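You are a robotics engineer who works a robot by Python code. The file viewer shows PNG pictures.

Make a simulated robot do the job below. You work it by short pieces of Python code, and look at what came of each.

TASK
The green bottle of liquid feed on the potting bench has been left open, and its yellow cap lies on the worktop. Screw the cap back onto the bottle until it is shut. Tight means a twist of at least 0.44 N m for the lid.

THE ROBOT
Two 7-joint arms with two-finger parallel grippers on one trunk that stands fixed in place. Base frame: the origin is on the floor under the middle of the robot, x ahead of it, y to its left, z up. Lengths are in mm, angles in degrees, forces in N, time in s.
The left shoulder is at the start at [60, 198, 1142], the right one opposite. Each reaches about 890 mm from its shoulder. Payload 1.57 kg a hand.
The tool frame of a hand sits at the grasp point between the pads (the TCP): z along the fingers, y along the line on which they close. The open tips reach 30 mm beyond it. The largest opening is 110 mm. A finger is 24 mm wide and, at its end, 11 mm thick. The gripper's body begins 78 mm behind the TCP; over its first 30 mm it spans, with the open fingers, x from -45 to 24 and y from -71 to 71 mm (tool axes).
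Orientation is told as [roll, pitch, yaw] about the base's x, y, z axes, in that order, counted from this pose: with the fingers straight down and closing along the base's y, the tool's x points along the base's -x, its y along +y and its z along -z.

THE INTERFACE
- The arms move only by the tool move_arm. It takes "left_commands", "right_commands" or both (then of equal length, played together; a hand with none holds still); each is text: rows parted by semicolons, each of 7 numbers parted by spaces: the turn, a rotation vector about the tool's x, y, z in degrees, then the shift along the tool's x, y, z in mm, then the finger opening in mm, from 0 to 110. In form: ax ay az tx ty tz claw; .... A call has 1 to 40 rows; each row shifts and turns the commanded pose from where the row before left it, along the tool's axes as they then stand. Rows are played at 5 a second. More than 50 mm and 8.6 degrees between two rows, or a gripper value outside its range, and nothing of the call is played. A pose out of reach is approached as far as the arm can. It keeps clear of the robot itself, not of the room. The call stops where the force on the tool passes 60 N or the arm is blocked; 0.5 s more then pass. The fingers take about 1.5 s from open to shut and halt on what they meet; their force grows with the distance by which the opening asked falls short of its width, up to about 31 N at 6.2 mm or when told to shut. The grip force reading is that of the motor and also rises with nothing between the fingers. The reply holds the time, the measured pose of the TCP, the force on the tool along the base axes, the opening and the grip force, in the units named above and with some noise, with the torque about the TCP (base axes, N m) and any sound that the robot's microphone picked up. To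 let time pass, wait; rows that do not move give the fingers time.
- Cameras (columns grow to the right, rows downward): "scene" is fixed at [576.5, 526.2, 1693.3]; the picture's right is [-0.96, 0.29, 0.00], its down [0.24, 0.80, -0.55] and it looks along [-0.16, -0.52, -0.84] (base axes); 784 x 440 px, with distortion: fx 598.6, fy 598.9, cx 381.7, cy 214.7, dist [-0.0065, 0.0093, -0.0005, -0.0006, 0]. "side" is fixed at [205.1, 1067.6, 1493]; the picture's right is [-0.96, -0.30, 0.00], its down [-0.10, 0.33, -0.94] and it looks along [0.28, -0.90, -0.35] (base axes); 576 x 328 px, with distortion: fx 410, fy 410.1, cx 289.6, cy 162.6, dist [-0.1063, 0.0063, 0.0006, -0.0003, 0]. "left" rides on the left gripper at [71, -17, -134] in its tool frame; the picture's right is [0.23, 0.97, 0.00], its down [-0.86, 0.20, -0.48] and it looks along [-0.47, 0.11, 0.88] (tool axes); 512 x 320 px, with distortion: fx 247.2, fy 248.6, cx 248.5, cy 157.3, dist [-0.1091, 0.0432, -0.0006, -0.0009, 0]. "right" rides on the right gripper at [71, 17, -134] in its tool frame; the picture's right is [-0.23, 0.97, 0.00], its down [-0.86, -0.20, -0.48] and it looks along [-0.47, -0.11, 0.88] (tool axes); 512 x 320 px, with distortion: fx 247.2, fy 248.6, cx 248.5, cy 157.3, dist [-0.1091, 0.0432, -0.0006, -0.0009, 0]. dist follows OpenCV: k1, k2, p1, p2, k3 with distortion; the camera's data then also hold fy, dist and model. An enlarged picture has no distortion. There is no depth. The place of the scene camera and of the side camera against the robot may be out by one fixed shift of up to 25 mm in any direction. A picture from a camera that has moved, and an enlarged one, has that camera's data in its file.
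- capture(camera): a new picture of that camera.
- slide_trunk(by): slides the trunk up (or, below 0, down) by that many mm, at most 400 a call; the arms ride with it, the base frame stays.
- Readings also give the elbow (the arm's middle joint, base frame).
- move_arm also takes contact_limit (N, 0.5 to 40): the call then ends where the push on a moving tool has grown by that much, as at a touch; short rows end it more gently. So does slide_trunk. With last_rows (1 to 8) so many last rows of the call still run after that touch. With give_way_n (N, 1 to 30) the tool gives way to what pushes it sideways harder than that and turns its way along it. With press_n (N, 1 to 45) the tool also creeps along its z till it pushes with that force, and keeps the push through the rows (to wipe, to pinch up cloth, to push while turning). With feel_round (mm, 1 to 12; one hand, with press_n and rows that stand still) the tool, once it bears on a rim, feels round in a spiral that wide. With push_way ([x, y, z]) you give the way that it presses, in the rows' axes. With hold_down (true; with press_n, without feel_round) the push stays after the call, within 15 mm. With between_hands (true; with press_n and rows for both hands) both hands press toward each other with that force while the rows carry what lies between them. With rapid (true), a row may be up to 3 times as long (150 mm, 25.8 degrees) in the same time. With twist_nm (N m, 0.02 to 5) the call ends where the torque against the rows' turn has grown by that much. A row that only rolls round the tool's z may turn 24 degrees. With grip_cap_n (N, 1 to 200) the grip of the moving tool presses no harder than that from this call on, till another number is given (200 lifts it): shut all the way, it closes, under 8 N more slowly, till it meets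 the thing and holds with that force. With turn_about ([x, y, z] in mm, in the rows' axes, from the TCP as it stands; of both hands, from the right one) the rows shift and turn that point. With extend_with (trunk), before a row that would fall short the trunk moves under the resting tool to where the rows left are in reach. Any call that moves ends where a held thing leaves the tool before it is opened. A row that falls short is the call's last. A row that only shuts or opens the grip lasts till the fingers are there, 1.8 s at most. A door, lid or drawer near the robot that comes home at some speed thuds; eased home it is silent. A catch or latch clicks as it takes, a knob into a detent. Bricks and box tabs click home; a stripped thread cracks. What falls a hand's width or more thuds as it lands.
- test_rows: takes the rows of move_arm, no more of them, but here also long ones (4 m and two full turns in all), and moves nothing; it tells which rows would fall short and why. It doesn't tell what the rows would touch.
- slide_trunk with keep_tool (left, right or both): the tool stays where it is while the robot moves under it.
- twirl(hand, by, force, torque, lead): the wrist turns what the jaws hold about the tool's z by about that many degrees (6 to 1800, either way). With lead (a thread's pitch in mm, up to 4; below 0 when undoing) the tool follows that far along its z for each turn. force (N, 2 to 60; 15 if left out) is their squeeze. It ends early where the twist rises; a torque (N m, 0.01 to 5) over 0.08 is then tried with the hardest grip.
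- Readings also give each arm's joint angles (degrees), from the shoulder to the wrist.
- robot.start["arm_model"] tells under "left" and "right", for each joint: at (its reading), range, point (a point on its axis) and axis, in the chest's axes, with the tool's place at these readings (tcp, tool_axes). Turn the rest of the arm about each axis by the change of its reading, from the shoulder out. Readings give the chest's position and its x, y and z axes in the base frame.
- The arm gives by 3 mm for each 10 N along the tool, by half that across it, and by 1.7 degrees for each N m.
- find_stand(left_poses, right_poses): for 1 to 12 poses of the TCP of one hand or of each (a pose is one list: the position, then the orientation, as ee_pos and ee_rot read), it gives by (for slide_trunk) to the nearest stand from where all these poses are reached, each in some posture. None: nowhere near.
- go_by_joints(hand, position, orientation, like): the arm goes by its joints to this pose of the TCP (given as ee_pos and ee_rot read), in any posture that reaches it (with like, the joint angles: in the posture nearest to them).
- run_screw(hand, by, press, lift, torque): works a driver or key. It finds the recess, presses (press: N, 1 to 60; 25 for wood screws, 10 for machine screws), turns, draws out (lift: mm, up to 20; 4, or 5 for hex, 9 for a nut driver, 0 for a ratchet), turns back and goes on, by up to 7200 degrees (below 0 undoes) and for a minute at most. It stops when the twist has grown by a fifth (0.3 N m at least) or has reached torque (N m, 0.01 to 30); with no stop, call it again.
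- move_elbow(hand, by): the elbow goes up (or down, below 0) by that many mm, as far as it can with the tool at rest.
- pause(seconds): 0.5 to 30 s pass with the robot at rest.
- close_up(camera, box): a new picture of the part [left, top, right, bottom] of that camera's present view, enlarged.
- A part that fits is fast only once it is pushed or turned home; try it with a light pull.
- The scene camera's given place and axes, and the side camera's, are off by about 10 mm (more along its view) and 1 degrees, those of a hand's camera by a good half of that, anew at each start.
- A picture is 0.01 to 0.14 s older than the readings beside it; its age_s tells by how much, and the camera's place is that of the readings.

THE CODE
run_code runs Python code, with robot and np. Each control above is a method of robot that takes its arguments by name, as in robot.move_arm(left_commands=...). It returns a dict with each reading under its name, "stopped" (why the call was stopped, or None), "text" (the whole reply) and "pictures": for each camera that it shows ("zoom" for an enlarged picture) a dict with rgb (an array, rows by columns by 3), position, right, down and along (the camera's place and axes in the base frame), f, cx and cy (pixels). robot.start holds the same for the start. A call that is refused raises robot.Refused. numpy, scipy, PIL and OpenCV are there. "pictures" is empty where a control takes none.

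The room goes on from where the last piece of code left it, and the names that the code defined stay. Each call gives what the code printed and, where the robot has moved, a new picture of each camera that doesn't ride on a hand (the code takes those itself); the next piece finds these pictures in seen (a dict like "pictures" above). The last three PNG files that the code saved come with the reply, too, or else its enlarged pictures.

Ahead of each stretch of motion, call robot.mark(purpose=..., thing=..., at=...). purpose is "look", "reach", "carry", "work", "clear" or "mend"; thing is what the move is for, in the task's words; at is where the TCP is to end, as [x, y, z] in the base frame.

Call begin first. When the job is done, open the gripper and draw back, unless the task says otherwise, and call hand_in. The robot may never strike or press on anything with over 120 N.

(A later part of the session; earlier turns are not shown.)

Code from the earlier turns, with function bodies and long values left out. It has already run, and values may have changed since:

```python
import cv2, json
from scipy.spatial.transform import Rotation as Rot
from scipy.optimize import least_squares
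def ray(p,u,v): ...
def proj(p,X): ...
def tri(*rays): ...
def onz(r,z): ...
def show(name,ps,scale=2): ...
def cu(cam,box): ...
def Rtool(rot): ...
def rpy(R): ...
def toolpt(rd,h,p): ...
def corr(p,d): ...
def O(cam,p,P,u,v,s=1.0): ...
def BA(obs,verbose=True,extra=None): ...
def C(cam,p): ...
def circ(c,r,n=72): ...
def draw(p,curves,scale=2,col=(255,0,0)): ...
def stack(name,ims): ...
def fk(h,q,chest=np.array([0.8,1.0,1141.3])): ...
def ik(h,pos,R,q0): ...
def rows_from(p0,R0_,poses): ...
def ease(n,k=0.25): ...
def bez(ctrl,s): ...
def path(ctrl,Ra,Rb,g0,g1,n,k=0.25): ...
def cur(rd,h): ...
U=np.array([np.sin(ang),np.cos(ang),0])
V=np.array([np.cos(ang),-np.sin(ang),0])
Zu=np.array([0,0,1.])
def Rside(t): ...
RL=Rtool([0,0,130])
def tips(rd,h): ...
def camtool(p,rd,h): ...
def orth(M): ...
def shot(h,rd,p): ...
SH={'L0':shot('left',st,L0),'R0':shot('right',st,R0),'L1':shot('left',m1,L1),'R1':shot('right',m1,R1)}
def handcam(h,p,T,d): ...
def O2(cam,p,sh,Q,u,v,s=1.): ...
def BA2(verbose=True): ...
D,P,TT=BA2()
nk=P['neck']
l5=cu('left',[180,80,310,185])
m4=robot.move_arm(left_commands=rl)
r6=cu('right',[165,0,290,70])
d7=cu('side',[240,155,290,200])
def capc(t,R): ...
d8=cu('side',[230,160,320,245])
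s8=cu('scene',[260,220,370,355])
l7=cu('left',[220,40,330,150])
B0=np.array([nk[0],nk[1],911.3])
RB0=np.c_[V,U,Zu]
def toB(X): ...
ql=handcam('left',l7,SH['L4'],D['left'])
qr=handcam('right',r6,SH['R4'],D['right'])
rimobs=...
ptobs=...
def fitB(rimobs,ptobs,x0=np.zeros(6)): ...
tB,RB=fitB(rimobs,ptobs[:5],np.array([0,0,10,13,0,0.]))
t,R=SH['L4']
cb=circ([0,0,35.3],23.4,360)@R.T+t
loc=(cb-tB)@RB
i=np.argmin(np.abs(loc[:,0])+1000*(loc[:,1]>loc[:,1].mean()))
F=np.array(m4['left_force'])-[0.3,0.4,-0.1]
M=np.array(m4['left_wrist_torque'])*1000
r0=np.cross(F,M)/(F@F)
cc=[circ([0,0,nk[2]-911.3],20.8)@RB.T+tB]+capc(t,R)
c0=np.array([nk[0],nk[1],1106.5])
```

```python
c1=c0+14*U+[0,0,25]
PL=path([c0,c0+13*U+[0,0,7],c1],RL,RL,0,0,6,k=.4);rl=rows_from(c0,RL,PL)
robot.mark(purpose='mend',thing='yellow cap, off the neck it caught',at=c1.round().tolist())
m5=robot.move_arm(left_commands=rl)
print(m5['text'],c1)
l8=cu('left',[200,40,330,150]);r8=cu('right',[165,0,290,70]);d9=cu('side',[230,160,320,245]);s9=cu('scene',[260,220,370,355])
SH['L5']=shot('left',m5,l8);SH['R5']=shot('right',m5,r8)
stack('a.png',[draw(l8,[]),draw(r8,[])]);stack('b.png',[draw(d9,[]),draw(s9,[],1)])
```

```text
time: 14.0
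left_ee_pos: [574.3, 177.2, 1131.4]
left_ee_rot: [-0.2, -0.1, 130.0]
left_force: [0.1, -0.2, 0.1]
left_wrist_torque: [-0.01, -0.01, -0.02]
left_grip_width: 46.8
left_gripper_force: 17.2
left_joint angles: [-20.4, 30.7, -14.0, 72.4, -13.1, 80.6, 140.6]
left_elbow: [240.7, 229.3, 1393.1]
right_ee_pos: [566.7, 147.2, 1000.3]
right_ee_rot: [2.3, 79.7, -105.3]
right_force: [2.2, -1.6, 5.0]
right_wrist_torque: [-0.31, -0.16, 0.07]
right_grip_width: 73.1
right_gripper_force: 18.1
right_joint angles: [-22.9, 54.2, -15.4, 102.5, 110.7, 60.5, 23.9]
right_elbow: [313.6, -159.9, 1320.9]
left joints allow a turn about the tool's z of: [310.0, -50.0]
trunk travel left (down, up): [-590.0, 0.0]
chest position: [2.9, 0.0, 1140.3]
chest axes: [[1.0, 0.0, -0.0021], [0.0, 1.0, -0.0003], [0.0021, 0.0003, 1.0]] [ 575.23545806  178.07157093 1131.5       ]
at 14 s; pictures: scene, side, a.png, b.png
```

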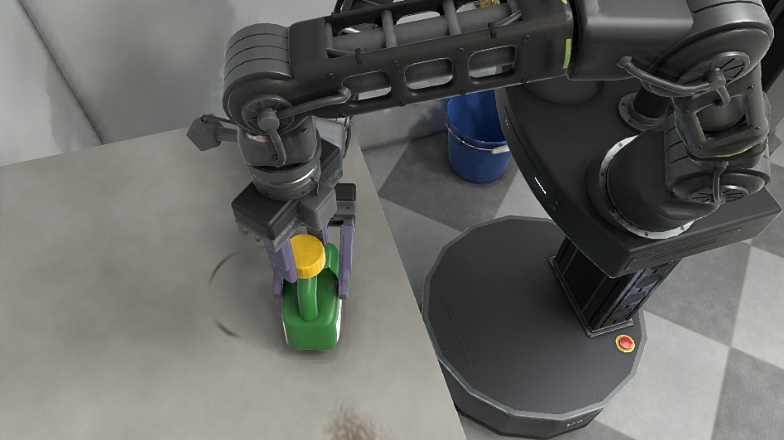

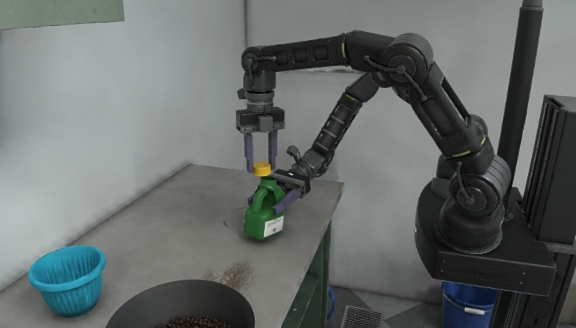

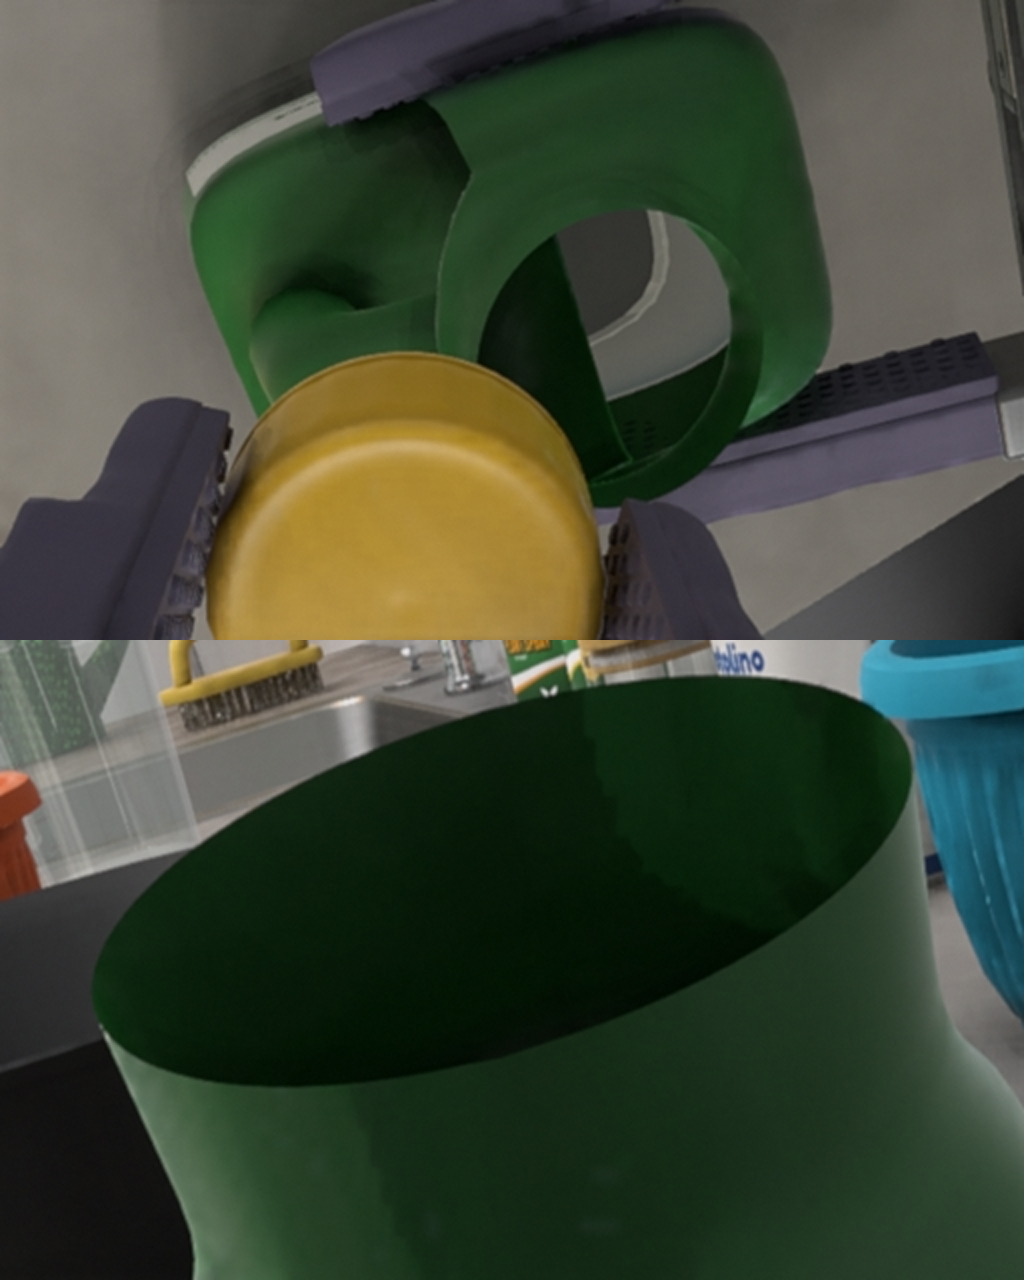

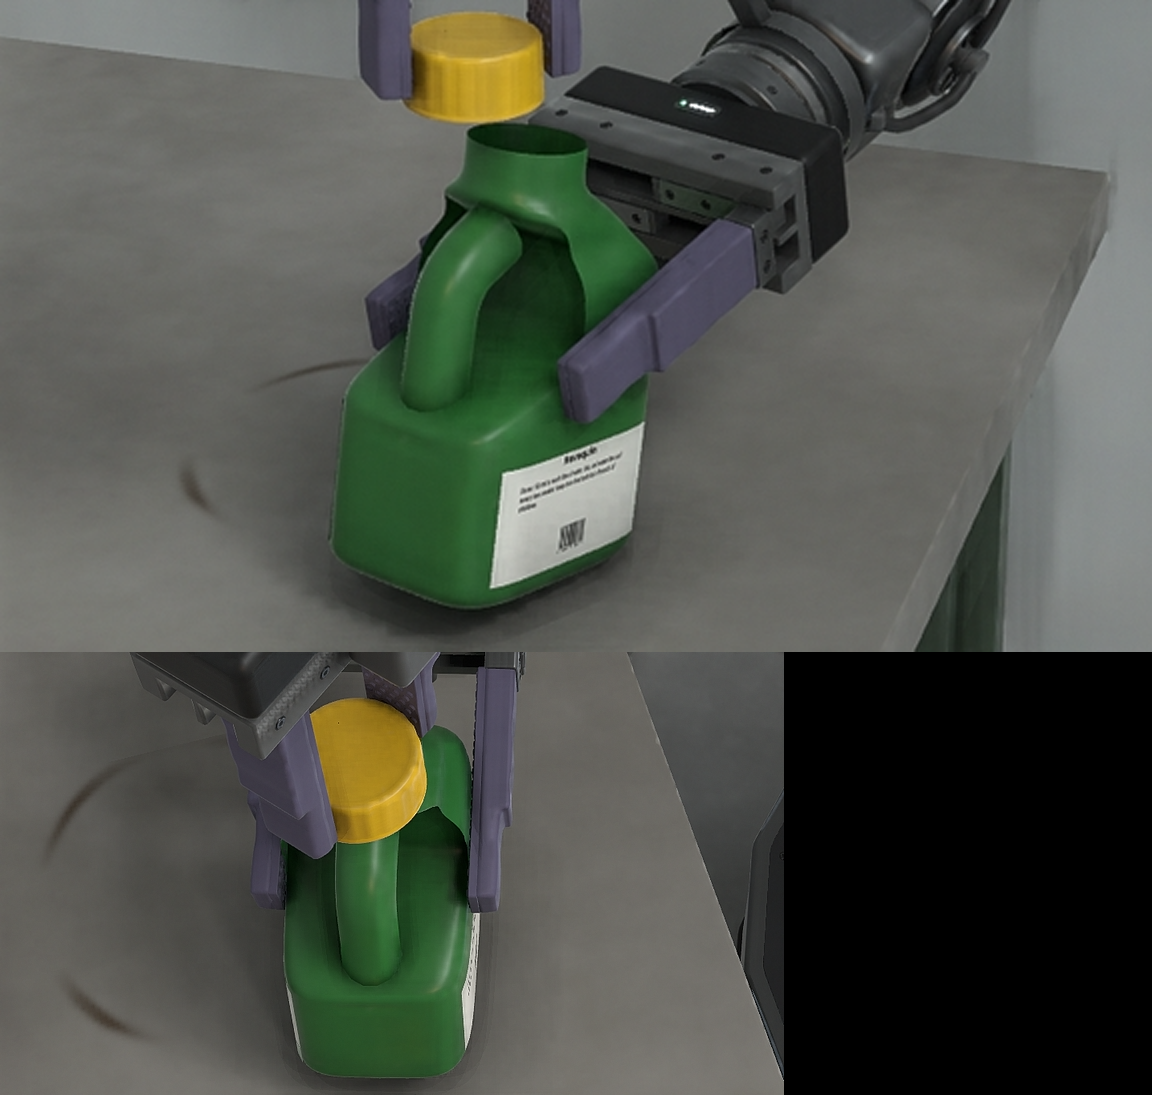

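```python
ql=handcam('left',l8,SH['L5'],D['left']);qr=handcam('right',r8,SH['R5'],D['right'])
rimobs=[(ql,np.array([(636,209),(763,338),(735,438),(680,482),(615,507),(480,355),(505,279),(560,231),(725,248)])/2),
        (qr,np.array([(93,990-640),(300,1087-640),(710,675-640),(913,768-640),(600,1022-640),(780,931-640),(300,779-640),(850,695-640)])/2),
        (C('side',d9),np.array([(587,145),(467,135),(535,156),(520,124)])/2)]
ptobs=[(C('side',d9),toB(P['labT']),(502/2,473/2)),(C('side',d9),toB(P['labB']),(490/2,588/2)),(C('side',d9),toB(P['bar']),(572/2,535/2)),
       (C('scene',s9),toB(P['labT']),(463,995-652)),(C('scene',s9),toB(P['labB']),(465,1049-652))]
tB,RB=fitB(rimobs,ptobs,np.array([0,0,10,10,0,0.]))
print('neck now',(tB+RB@[0,0,nk[2]-911.3]).round(1))
for uu in (-52,-45,-40,45): print(uu,(tB+RB@[0,uu,0]).round(1))
print('right tcp in bottle',((SH['R5'][0]-tB)@RB).round(1),SH['R5'][0],rpy(SH['R5'][1]))
cc=[circ([0,0,nk[2]-911.3],20.8)@RB.T+tB]+capc(*SH['L5'])
stack('a.png',[draw(ql,cc),draw(qr,cc)])
```

```text
[ 5.78  7.24  6.18 10.46 -0.79 -0.17] [-0.  -1.1 -0.2 -1.5 -0.2 -0.1  1.   0.1 -1.2  1.   1.2 -0.4 -1.1  0.8  0.3  0.8 -1.1 -0.1 -0.2 -1.3  0.8  0.6  1.2  0.3  1.3 -0.2  0.1 -0.4  0.1  0.3  1.3]
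neck now [ 566.6  146.3 1066.6]
-52 [561.4 123.2 908. ]
-45 [563.5 129.8 909.3]
-40 [565.  134.4 910.2]
45 [590.1 214.2 925.6]
right tcp in bottle [ -1.1 -10.8  86.7] [ 566.70048833  147.55007623 1000.77486232] [   2.33755998   79.71685737 -105.23259995]
at 14 s; pictures: a.png
```

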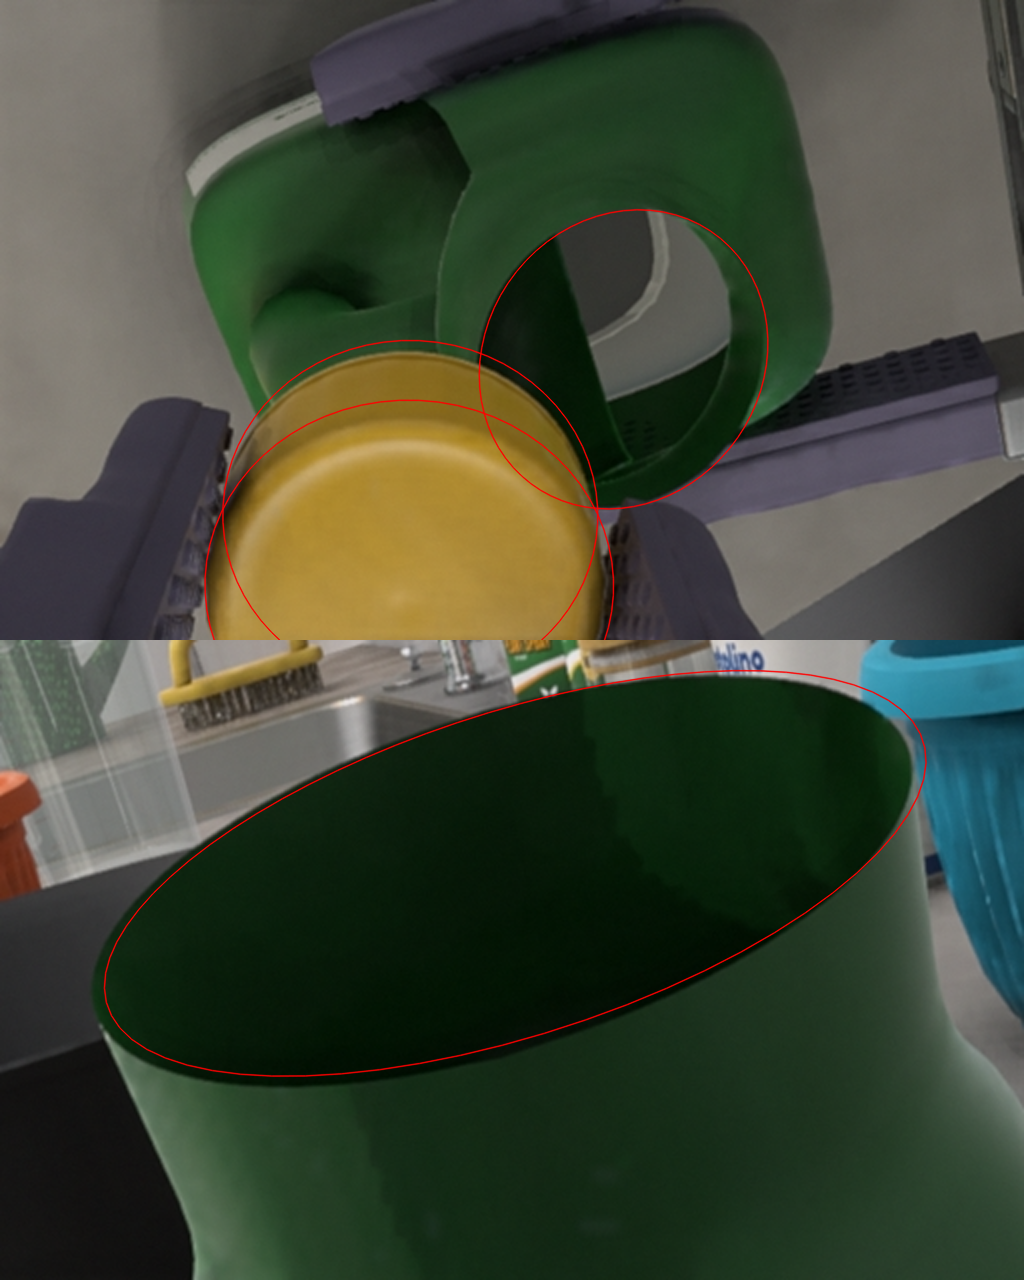

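```python
piv=tB+RB@[0,-42,0];piv[2]=911.3
cR,RRc=np.array([566.5,148.3,999.8]),SH['R3'][1]
PR=[]
for s_ in ease(7,.4):
    Q=Rot.from_rotvec(-V*np.radians(10.6*s_)).as_matrix()
    PR.append((piv+Q@(cR-piv)+np.array([0,0,1.2*s_]),Q@RRc,0))
print(PR[-1][0],rpy(PR[-1][1]))
rr=rows_from(cR,RRc,PR);print(robot.test_rows(right_commands=rr)['text'])
robot.mark(purpose='mend',thing='green bottle, back onto its base',at=PR[-1][0].round().tolist())
m6=robot.move_arm(right_commands=rr)
print(m6['text'])
l9=cu('left',[180,50,310,160]);r9=cu('right',[165,0,290,70]);d10=cu('side',[230,160,320,245]);s10=cu('scene',[260,220,370,355])
SH['L6']=shot('left',m6,l9);SH['R6']=shot('right',m6,r9)
stack('a.png',[draw(l9,[]),draw(r9,[])]);stack('b.png',[draw(d10,[]),draw(s10,[],1)])
```

```text
[571.28847673 163.58004784 996.61261062] [   0.33301115   69.31151745 -107.24438678]
every row is in reach
time: 15.7
left_ee_pos: [574.3, 177.6, 1131.2]
left_ee_rot: [-0.2, -0.1, 130.0]
left_force: [-0.4, 0.4, 0.9]
left_wrist_torque: [0.01, -0.01, 0.02]
left_grip_width: 46.8
left_gripper_force: 16.8
left_joint angles: [-20.4, 30.7, -13.9, 72.3, -13.2, 80.6, 140.6]
left_elbow: [239.7, 234.3, 1394.5]
right_ee_pos: [571.1, 163.5, 997.4]
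right_ee_rot: [0.1, 69.1, -107.0]
right_force: [1.8, 0.4, 6.3]
right_wrist_torque: [-0.24, 0.1, -0.03]
right_grip_width: 73.2
right_gripper_force: 17.4
right_joint angles: [-29.7, 52.1, -18.5, 100.1, 104.7, 49.7, 35.0]
right_elbow: [294.4, -142.1, 1335.6]
right joints allow a turn about the tool's z of: [140.0, -220.0]
trunk travel left (down, up): [-590.0, 0.0]
chest position: [2.8, 0.1, 1140.0]
chest axes: [[1.0, 0.0, -0.002], [0.0, 1.0, -0.0004], [0.002, 0.0004, 1.0]]
at 16 s; pictures: scene, side, a.png, b.png
```

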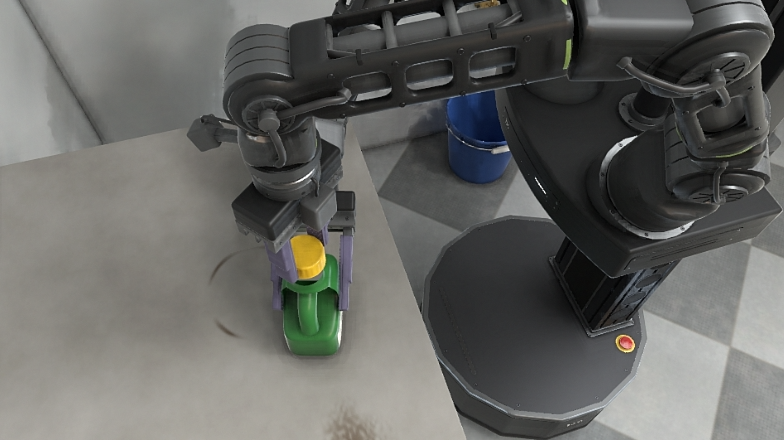

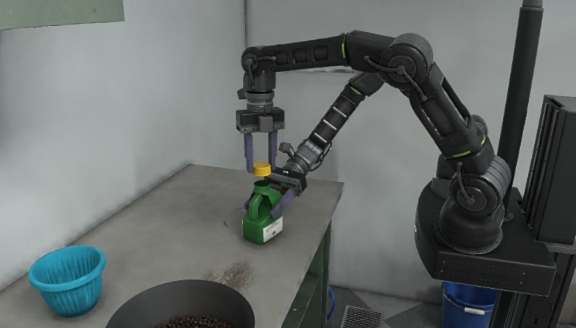

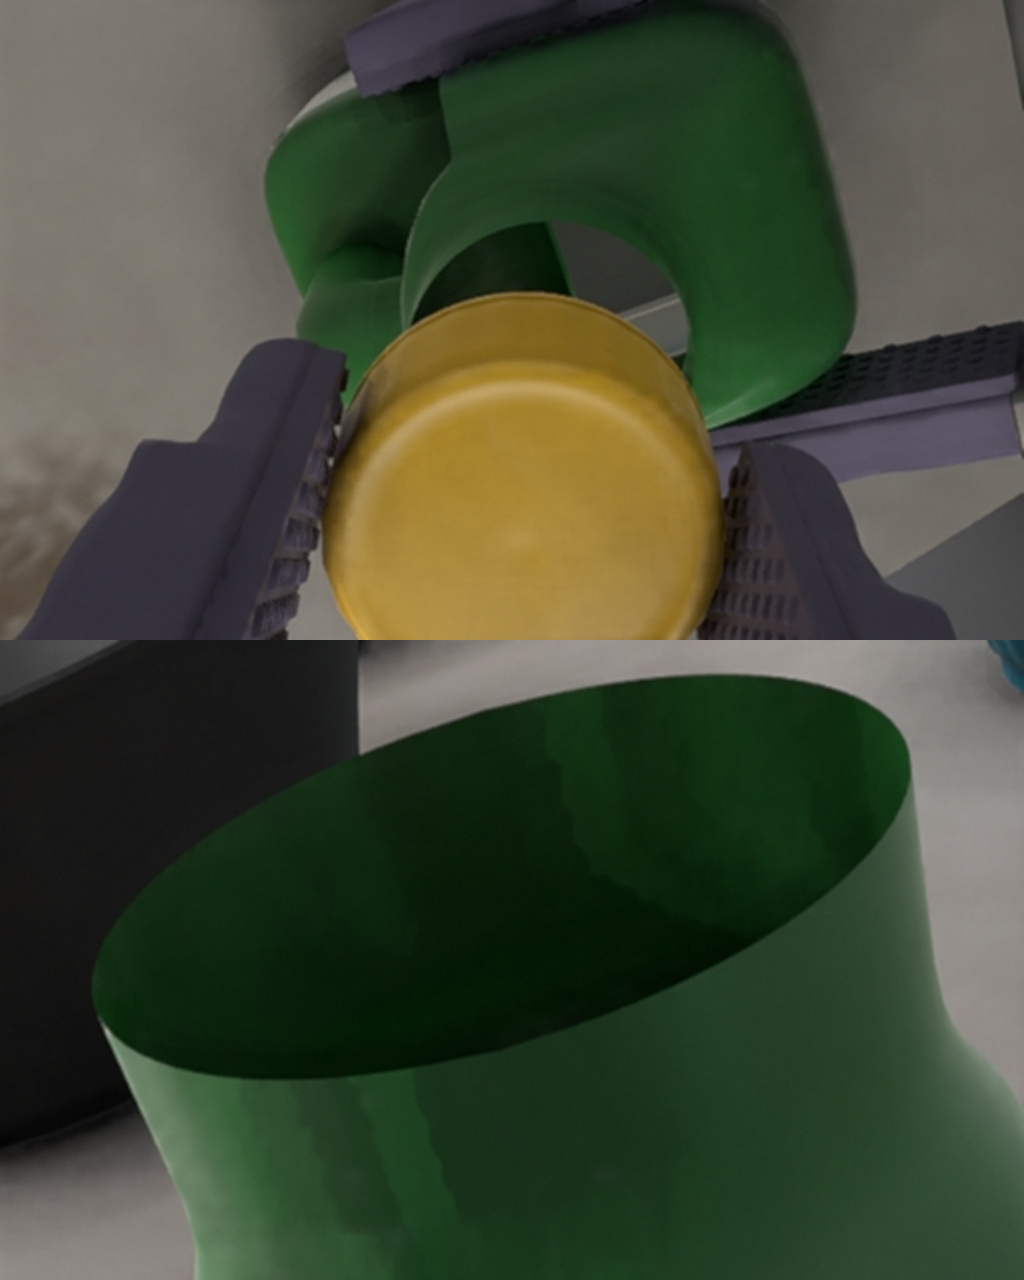

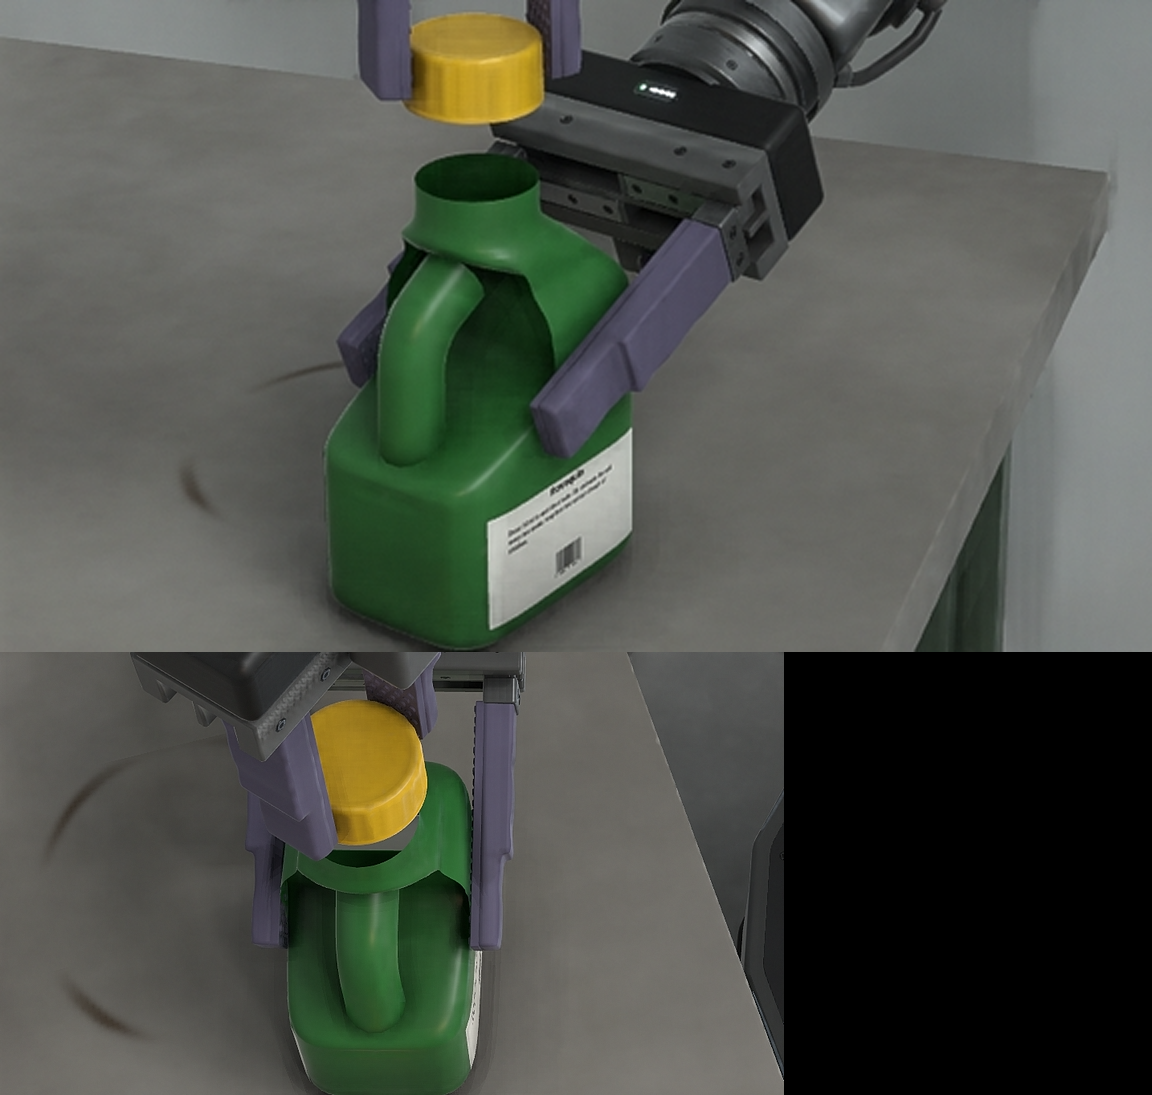

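```python
ql=handcam('left',l9,SH['L6'],D['left']);qr=handcam('right',r9,SH['R6'],D['right'])
rimobs=[(ql,np.array([(545,221),(480,236),(432,281),(413,318),(620,238),(670,281),(690,335)])/2),
        (qr,np.array([(92,985-640),(280,1079-640),(710,674-640),(911,762-640),(600,1012-640),(780,919-640),(300,777-640),(850,696-640)])/2),
        (C('side',d10),np.array([(539,177),(415,179),(475,202),(480,153)])/2),
        (C('scene',s10),np.array([(360,866-652),(330,856-652),(398,852-652)]))]
ptobs=[(C('side',d10),toB(P['labT']),(488/2,522/2)),(C('side',d10),toB(P['labB']),(490/2,630/2)),(C('side',d10),toB(P['bar']),(568/2,555/2)),
       (C('scene',s10),toB(P['labT']),(467,1033-652)),(C('scene',s10),toB(P['labB']),(472,1069-652))]
tB,RB=fitB(rimobs,ptobs,np.array([0,10,0,0,0,0.]))
nk2=tB+RB@[0,0,nk[2]-911.3];print('neck now',nk2.round(1),'axis',RB[:,2].round(4))
t,R=SH['L6'];print(t,rpy(R))
for z in (1062.5,1063,1064):
  # neck from the left camera alone
  def rs(x):
    X=np.array([onz(ray(ql,*p_),z) for p_ in rimobs[0][1]]);return np.linalg.norm(X[:,:2]-x,axis=1)-20.8
  s_=least_squares(rs,nk2[:2]);print(z,s_.x.round(1),s_.fun.round(2))
d11=cu('side',[245,155,285,198]);l10=cu('left',[195,85,295,185])
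cc=[circ([0,0,nk[2]-911.3],20.8)@RB.T+tB]+capc(*SH['L6'])
stack('a.png',[draw(handcam('left',l10,SH['L6'],D['left']),cc),draw(C('side',d11),cc)])
```

```text
[ 4.02  8.73  0.35  0.11 -0.25  0.08] [-0.1  1.3  1.1  1.3 -1.1 -1.5 -2.6  0.5  0.9 -1.2 -1.4  0.4 -0.2 -0.1 -2.  -0.8  0.5 -0.5  0.  -2.  -3.4 -2.3  0.1  0.3  0.2  0.2  0.4  0.1  0.  -0.2 -0.
  0.9]
neck now [ 574.4  173.4 1063.3] axis [-0.0047 -0.0005  1.    ]
[ 574.96042487  177.51419374 1131.05475609] [ -0.22013063  -0.04177393 129.98288107]
1062.5 [574.7 174.3] [-0.03  0.27 -0.16 -0.24 -0.03  0.09 -0.29]
1063 [574.8 174.2] [ 0.    0.21 -0.15 -0.21 -0.01  0.09 -0.3 ]
1064 [575.  174.1] [ 0.01  0.24 -0.16 -0.29  0.02  0.07 -0.36]
at 16 s; pictures: a.png
```

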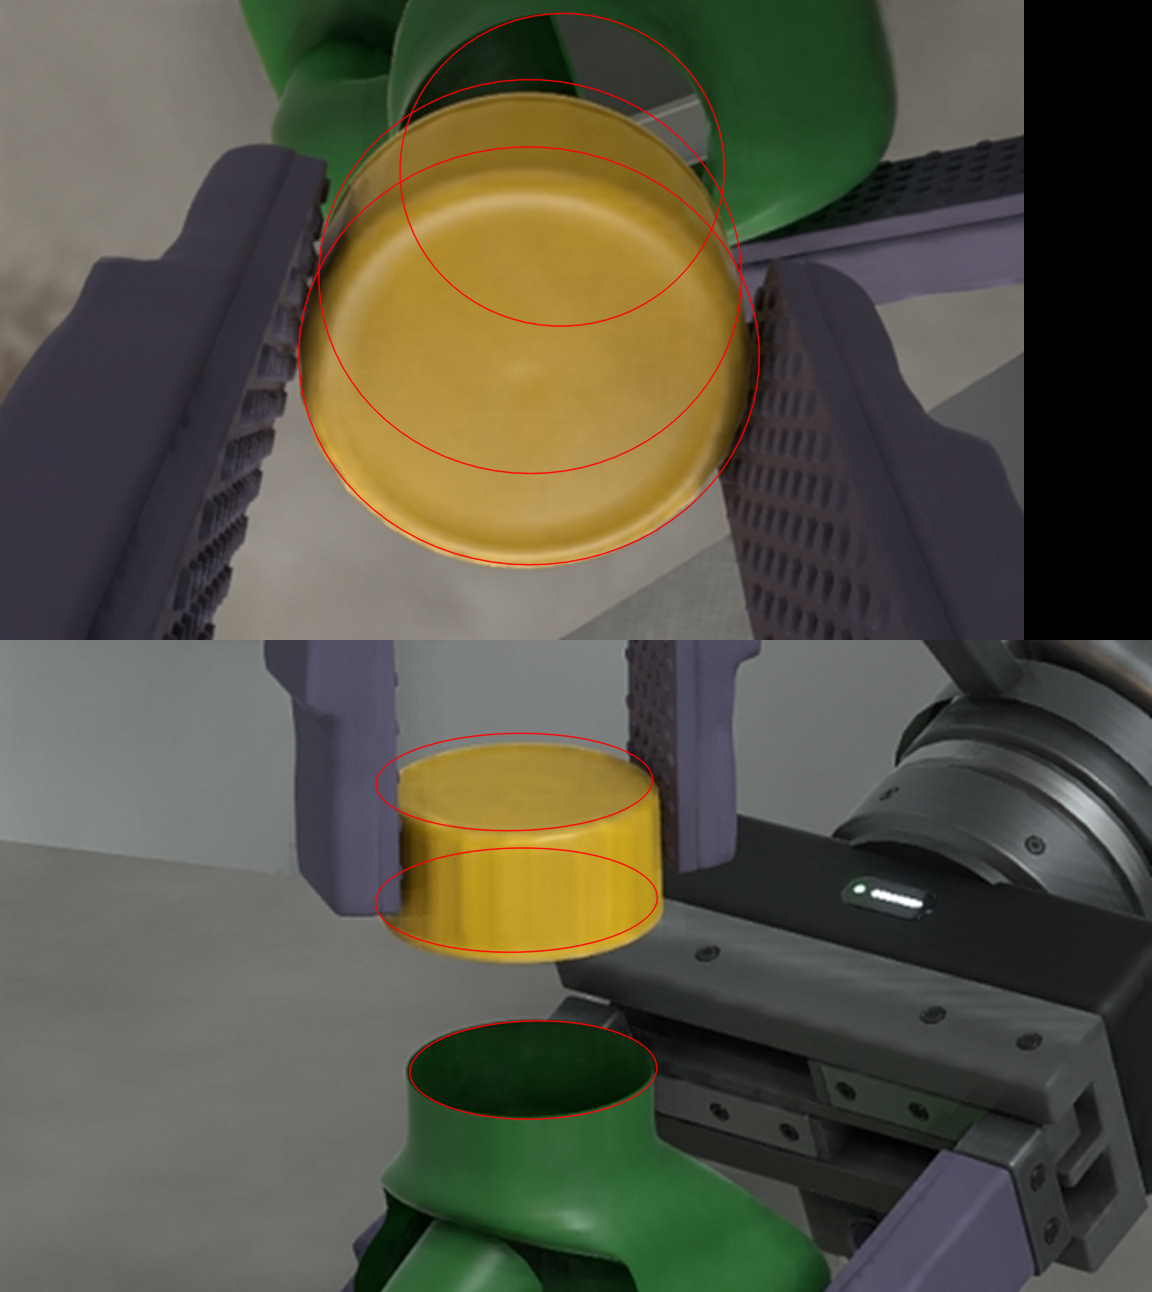

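```python
from scipy.spatial import ConvexHull
def yedge(p):
    im=p['rgb'].astype(float);y=(im[...,0]-im[...,2])/(im.sum(2)+30)
    m=((y>0.19)&(im[...,0]>im[...,1])).astype(np.uint8)
    m=cv2.morphologyEx(m,cv2.MORPH_OPEN,np.ones((3,3),np.uint8))
    cs,_=cv2.findContours(m,cv2.RETR_EXTERNAL,cv2.CHAIN_APPROX_NONE);c_=max(cs,key=cv2.contourArea)[:,0].astype(float)
    return c_[::3]
def sil(q,t,R,r=23.2,h=21.):
    pts=np.vstack([circ([0,0,0],r-1.6),circ([0,0,.5],r-.6),circ([0,0,1.8],r),circ([0,0,h],r+.1)])@R.T+t
    uv=proj(q,pts);return uv[ConvexHull(uv).vertices]
def fitcap(views,T,free=False):
    E=[(q,yedge(q)) for q in views]
    def pose(x): return T[0]+T[1]@x[:3],T[1]@Rot.from_rotvec(np.radians([x[3],x[4],0])).as_matrix()
    def res(x):
        t,R=pose(x);r=[]
        for q,e in E:
            H=sil(q,t,R,x[5],x[6]);d=np.roll(H,-1,0)-H;n=np.c_[d[:,1],-d[:,0]];n/=np.linalg.norm(n,axis=1)[:,None]
            k=((t-q['position'])@q['along'])/q['f']
            r+=list((((e[:,None]-H[None])*n[None]).sum(2).max(1)+.5)*k)
        return np.r_[r,(x[5]-23.2)*3,(x[6]-21)*2,x[3]*1.]
    s=least_squares(res,[0,0,14.3,0,0,23.2,21],loss='cauchy',f_scale=.15,diff_step=None,x_scale=1.)
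    print(s.x.round(2),'median res',np.median(np.abs(s.fun)).round(2));t,R=pose(s.x)
    ims=[]
    for q,e in E:
        im=cv2.resize(q['rgb'],None,fx=2,fy=2,interpolation=cv2.INTER_CUBIC).copy()
        cv2.polylines(im,[np.round((sil(q,t,R,*s.x[5:])*2+.5)*16).astype(np.int32)],True,(255,0,0),1,cv2.LINE_AA,4)
        for p_ in e: cv2.circle(im,tuple((p_*2).astype(int)),1,(0,0,255),-1)
        ims.append(im)
    return t,R,ims
s11=cu('scene',[285,232,335,282])
print('before');_=fitcap([handcam('left',l5,SH['L3'],D['left'])],SH['L3'])
print('now, left only');_=fitcap([handcam('left',l10,SH['L6'],D['left'])],SH['L6'])
print('now, side+scene');_=fitcap([C('side',d11),C('scene',s11)],SH['L6'])
print('all');tc,Rc,ims=fitcap([handcam('left',l10,SH['L6'],D['left']),C('side',d11),C('scene',s11)],SH['L6']);print(tc,Rc[:,2])
stack('a.png',ims[:2]);stack('b.png',ims[2:])
```

```text
before
[ 15.55  -3.47 -19.71   0.03  -4.3   17.25  20.95] median res 0.15
now, left only
[  61.9   -13.1  -120.68   -0.01   -2.86    1.25    2.78] median res 0.02
now, side+scene
[-0.96  1.27 15.37 -0.39 -0.86 23.33 21.67] median res 0.12
all
[-1.52  0.63 15.13 -2.26  0.61 23.38 21.04] median res 0.31
[ 573.54063102  178.31715384 1115.92096294] [-0.02091416 -0.03052157 -0.99931528]
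at 16 s; pictures: a.png, b.png
```

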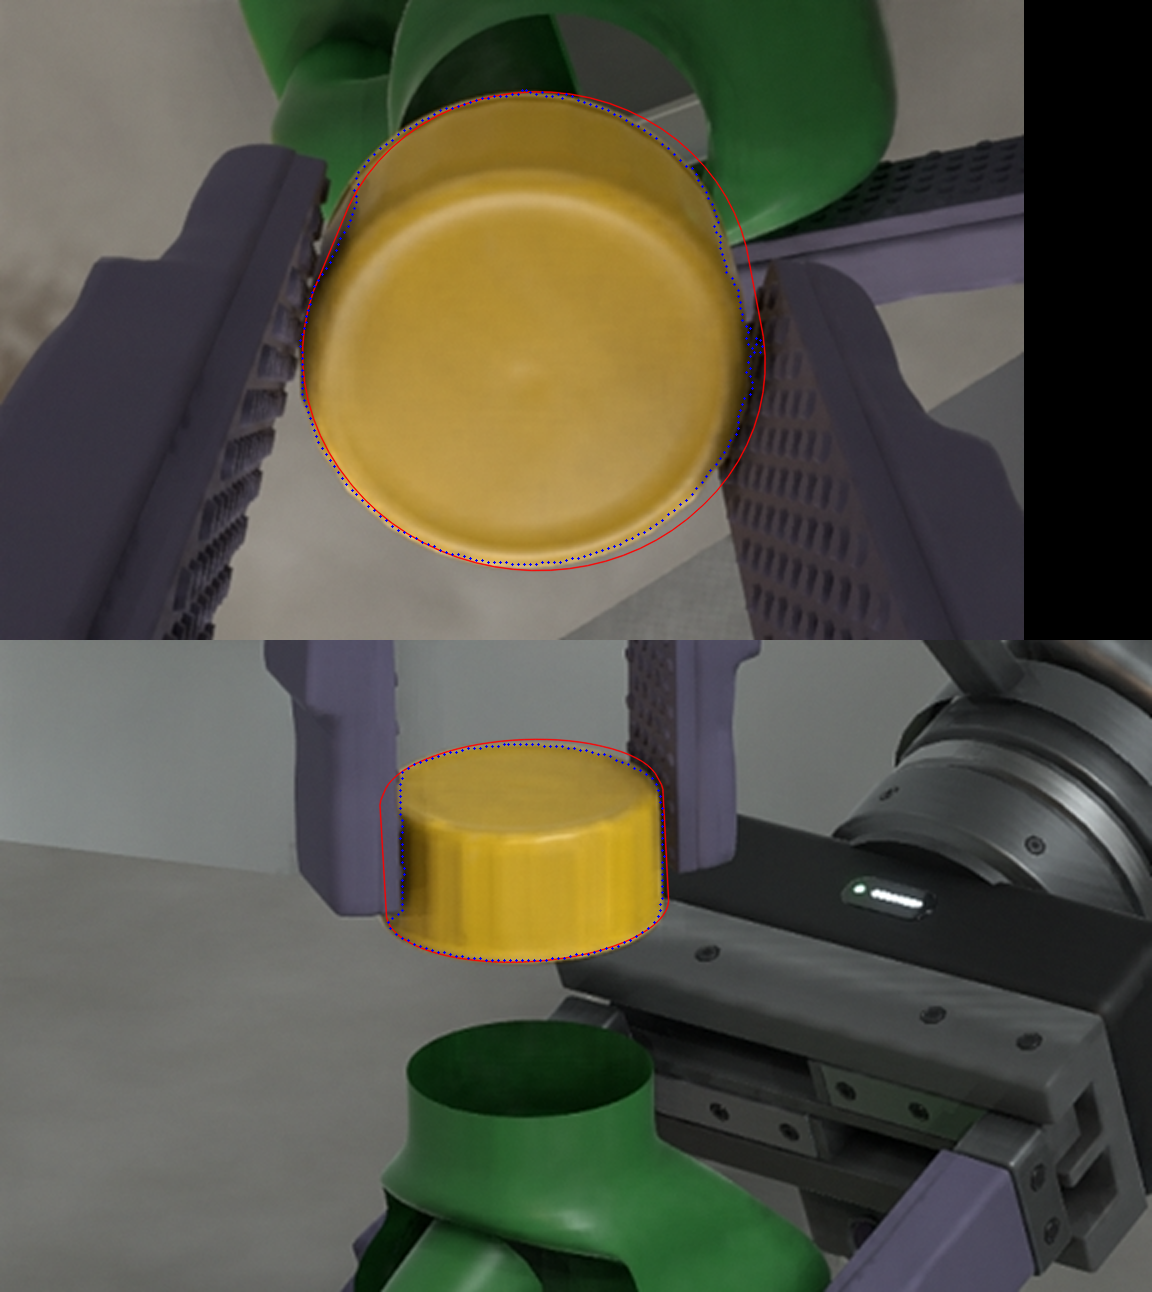

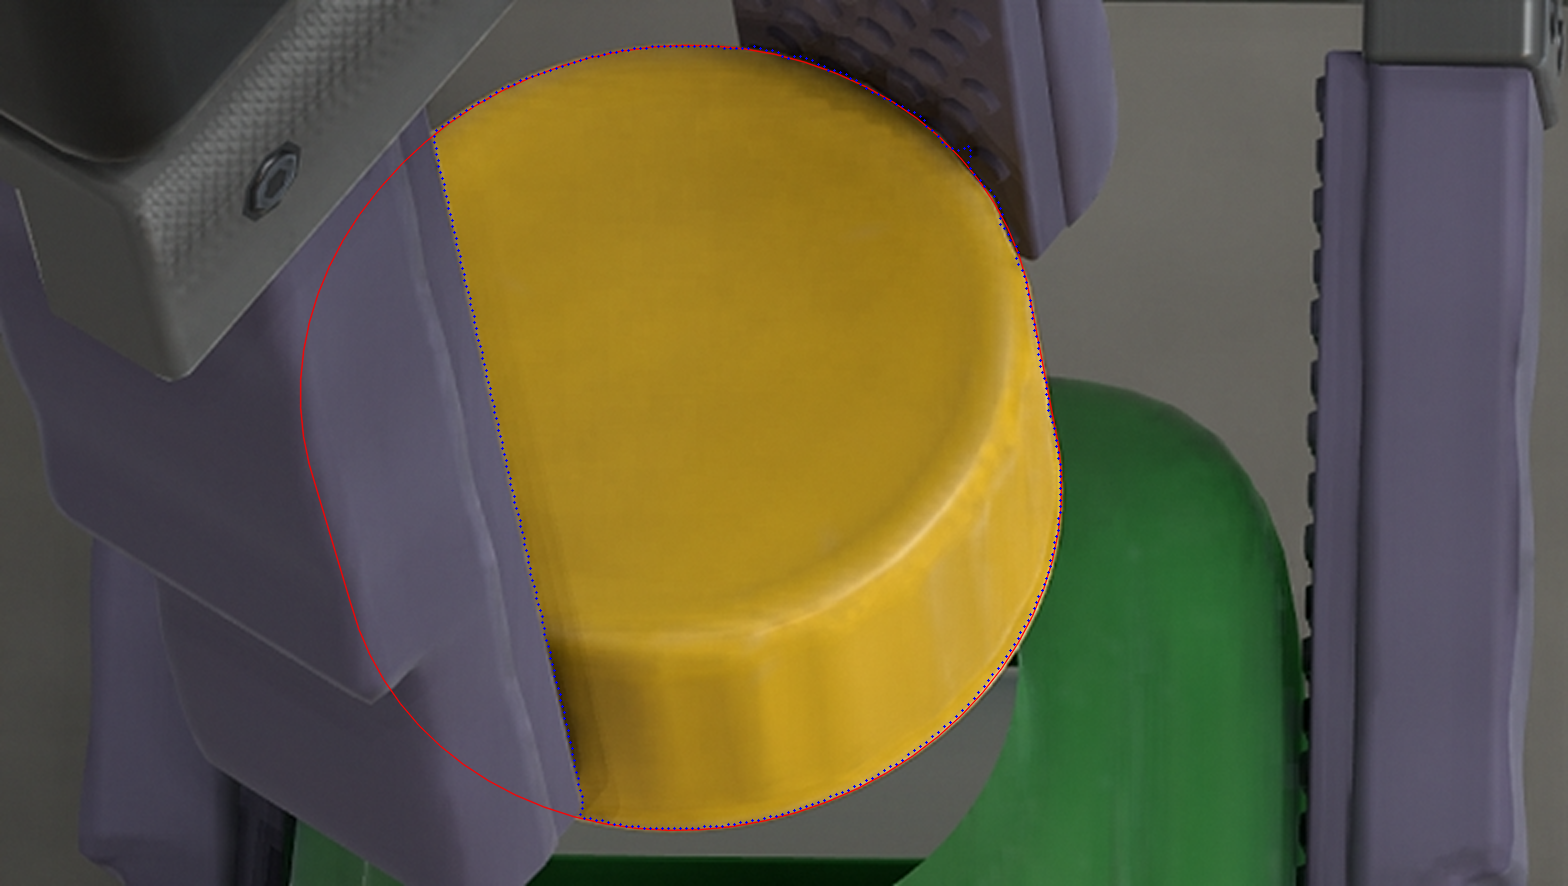

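```python
t,R=SH['L6']
sh_=np.array([0.5,-4.0,0])
zs=[-3,-7.5,-12,-15.5]+list(np.arange(-18,-46,-2.2))
PL=[(t+sh_*min(1,(i+1)/2)+[0,0,z],RL,0) for i,z in enumerate(zs)]
rl=rows_from(t,RL,PL)
robot.mark(purpose='carry',thing='yellow cap',at=[575,174,1092])
m7=robot.move_arm(left_commands=rl,contact_limit=3)
print(m7['text'])
l11=cu('left',[185,75,305,185]);r11=cu('right',[165,0,290,70]);d12=cu('side',[243,163,285,203]);s12=cu('scene',[280,240,340,295])
SH['L7']=shot('left',m7,l11);SH['R7']=shot('right',m7,r11)
cc=[circ(nk2,20.8)]
stack('a.png',[draw(handcam('left',l11,SH['L7'],D['left']),cc),draw(handcam('right',r11,SH['R7'],D['right']),cc)]);stack('b.png',[draw(C('side',d12),cc),draw(C('scene',s12),cc,1)])
```

```text
time: 17.7
left_ee_pos: [574.6, 172.8, 1110.7]
left_ee_rot: [-0.2, -0.1, 130.0]
left_force: [-0.1, 0.0, 0.4]
left_wrist_torque: [0.01, -0.03, 0.0]
left_grip_width: 46.8
left_gripper_force: 16.8
left_joint angles: [-20.3, 31.2, -14.1, 74.8, -13.1, 77.7, 141.1]
left_elbow: [241.1, 227.4, 1393.0]
right_ee_pos: [570.9, 163.6, 997.4]
right_ee_rot: [0.0, 69.2, -107.0]
right_force: [0.7, 0.3, 0.5]
right_wrist_torque: [-0.06, -0.05, 0.04]
right_grip_width: 73.1
right_gripper_force: 17.6
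right_joint angles: [-29.7, 52.0, -18.5, 100.2, 104.4, 49.6, 35.2]
right_elbow: [294.4, -142.1, 1335.6]
left joints allow a turn about the tool's z of: [320.0, -50.0]
trunk travel left (down, up): [-590.0, 0.0]
chest position: [3.1, 0.3, 1139.9]
chest axes: [[1.0, 0.0, -0.0023], [0.0, 1.0, -0.0005], [0.0023, 0.0005, 1.0]]
stopped in row 7 (left hand): the force on the tool changed by as much as was asked; the commanded pose now lies on the row's line, as far along as the tool got
at 18 s; pictures: scene, side, a.png, b.png
```

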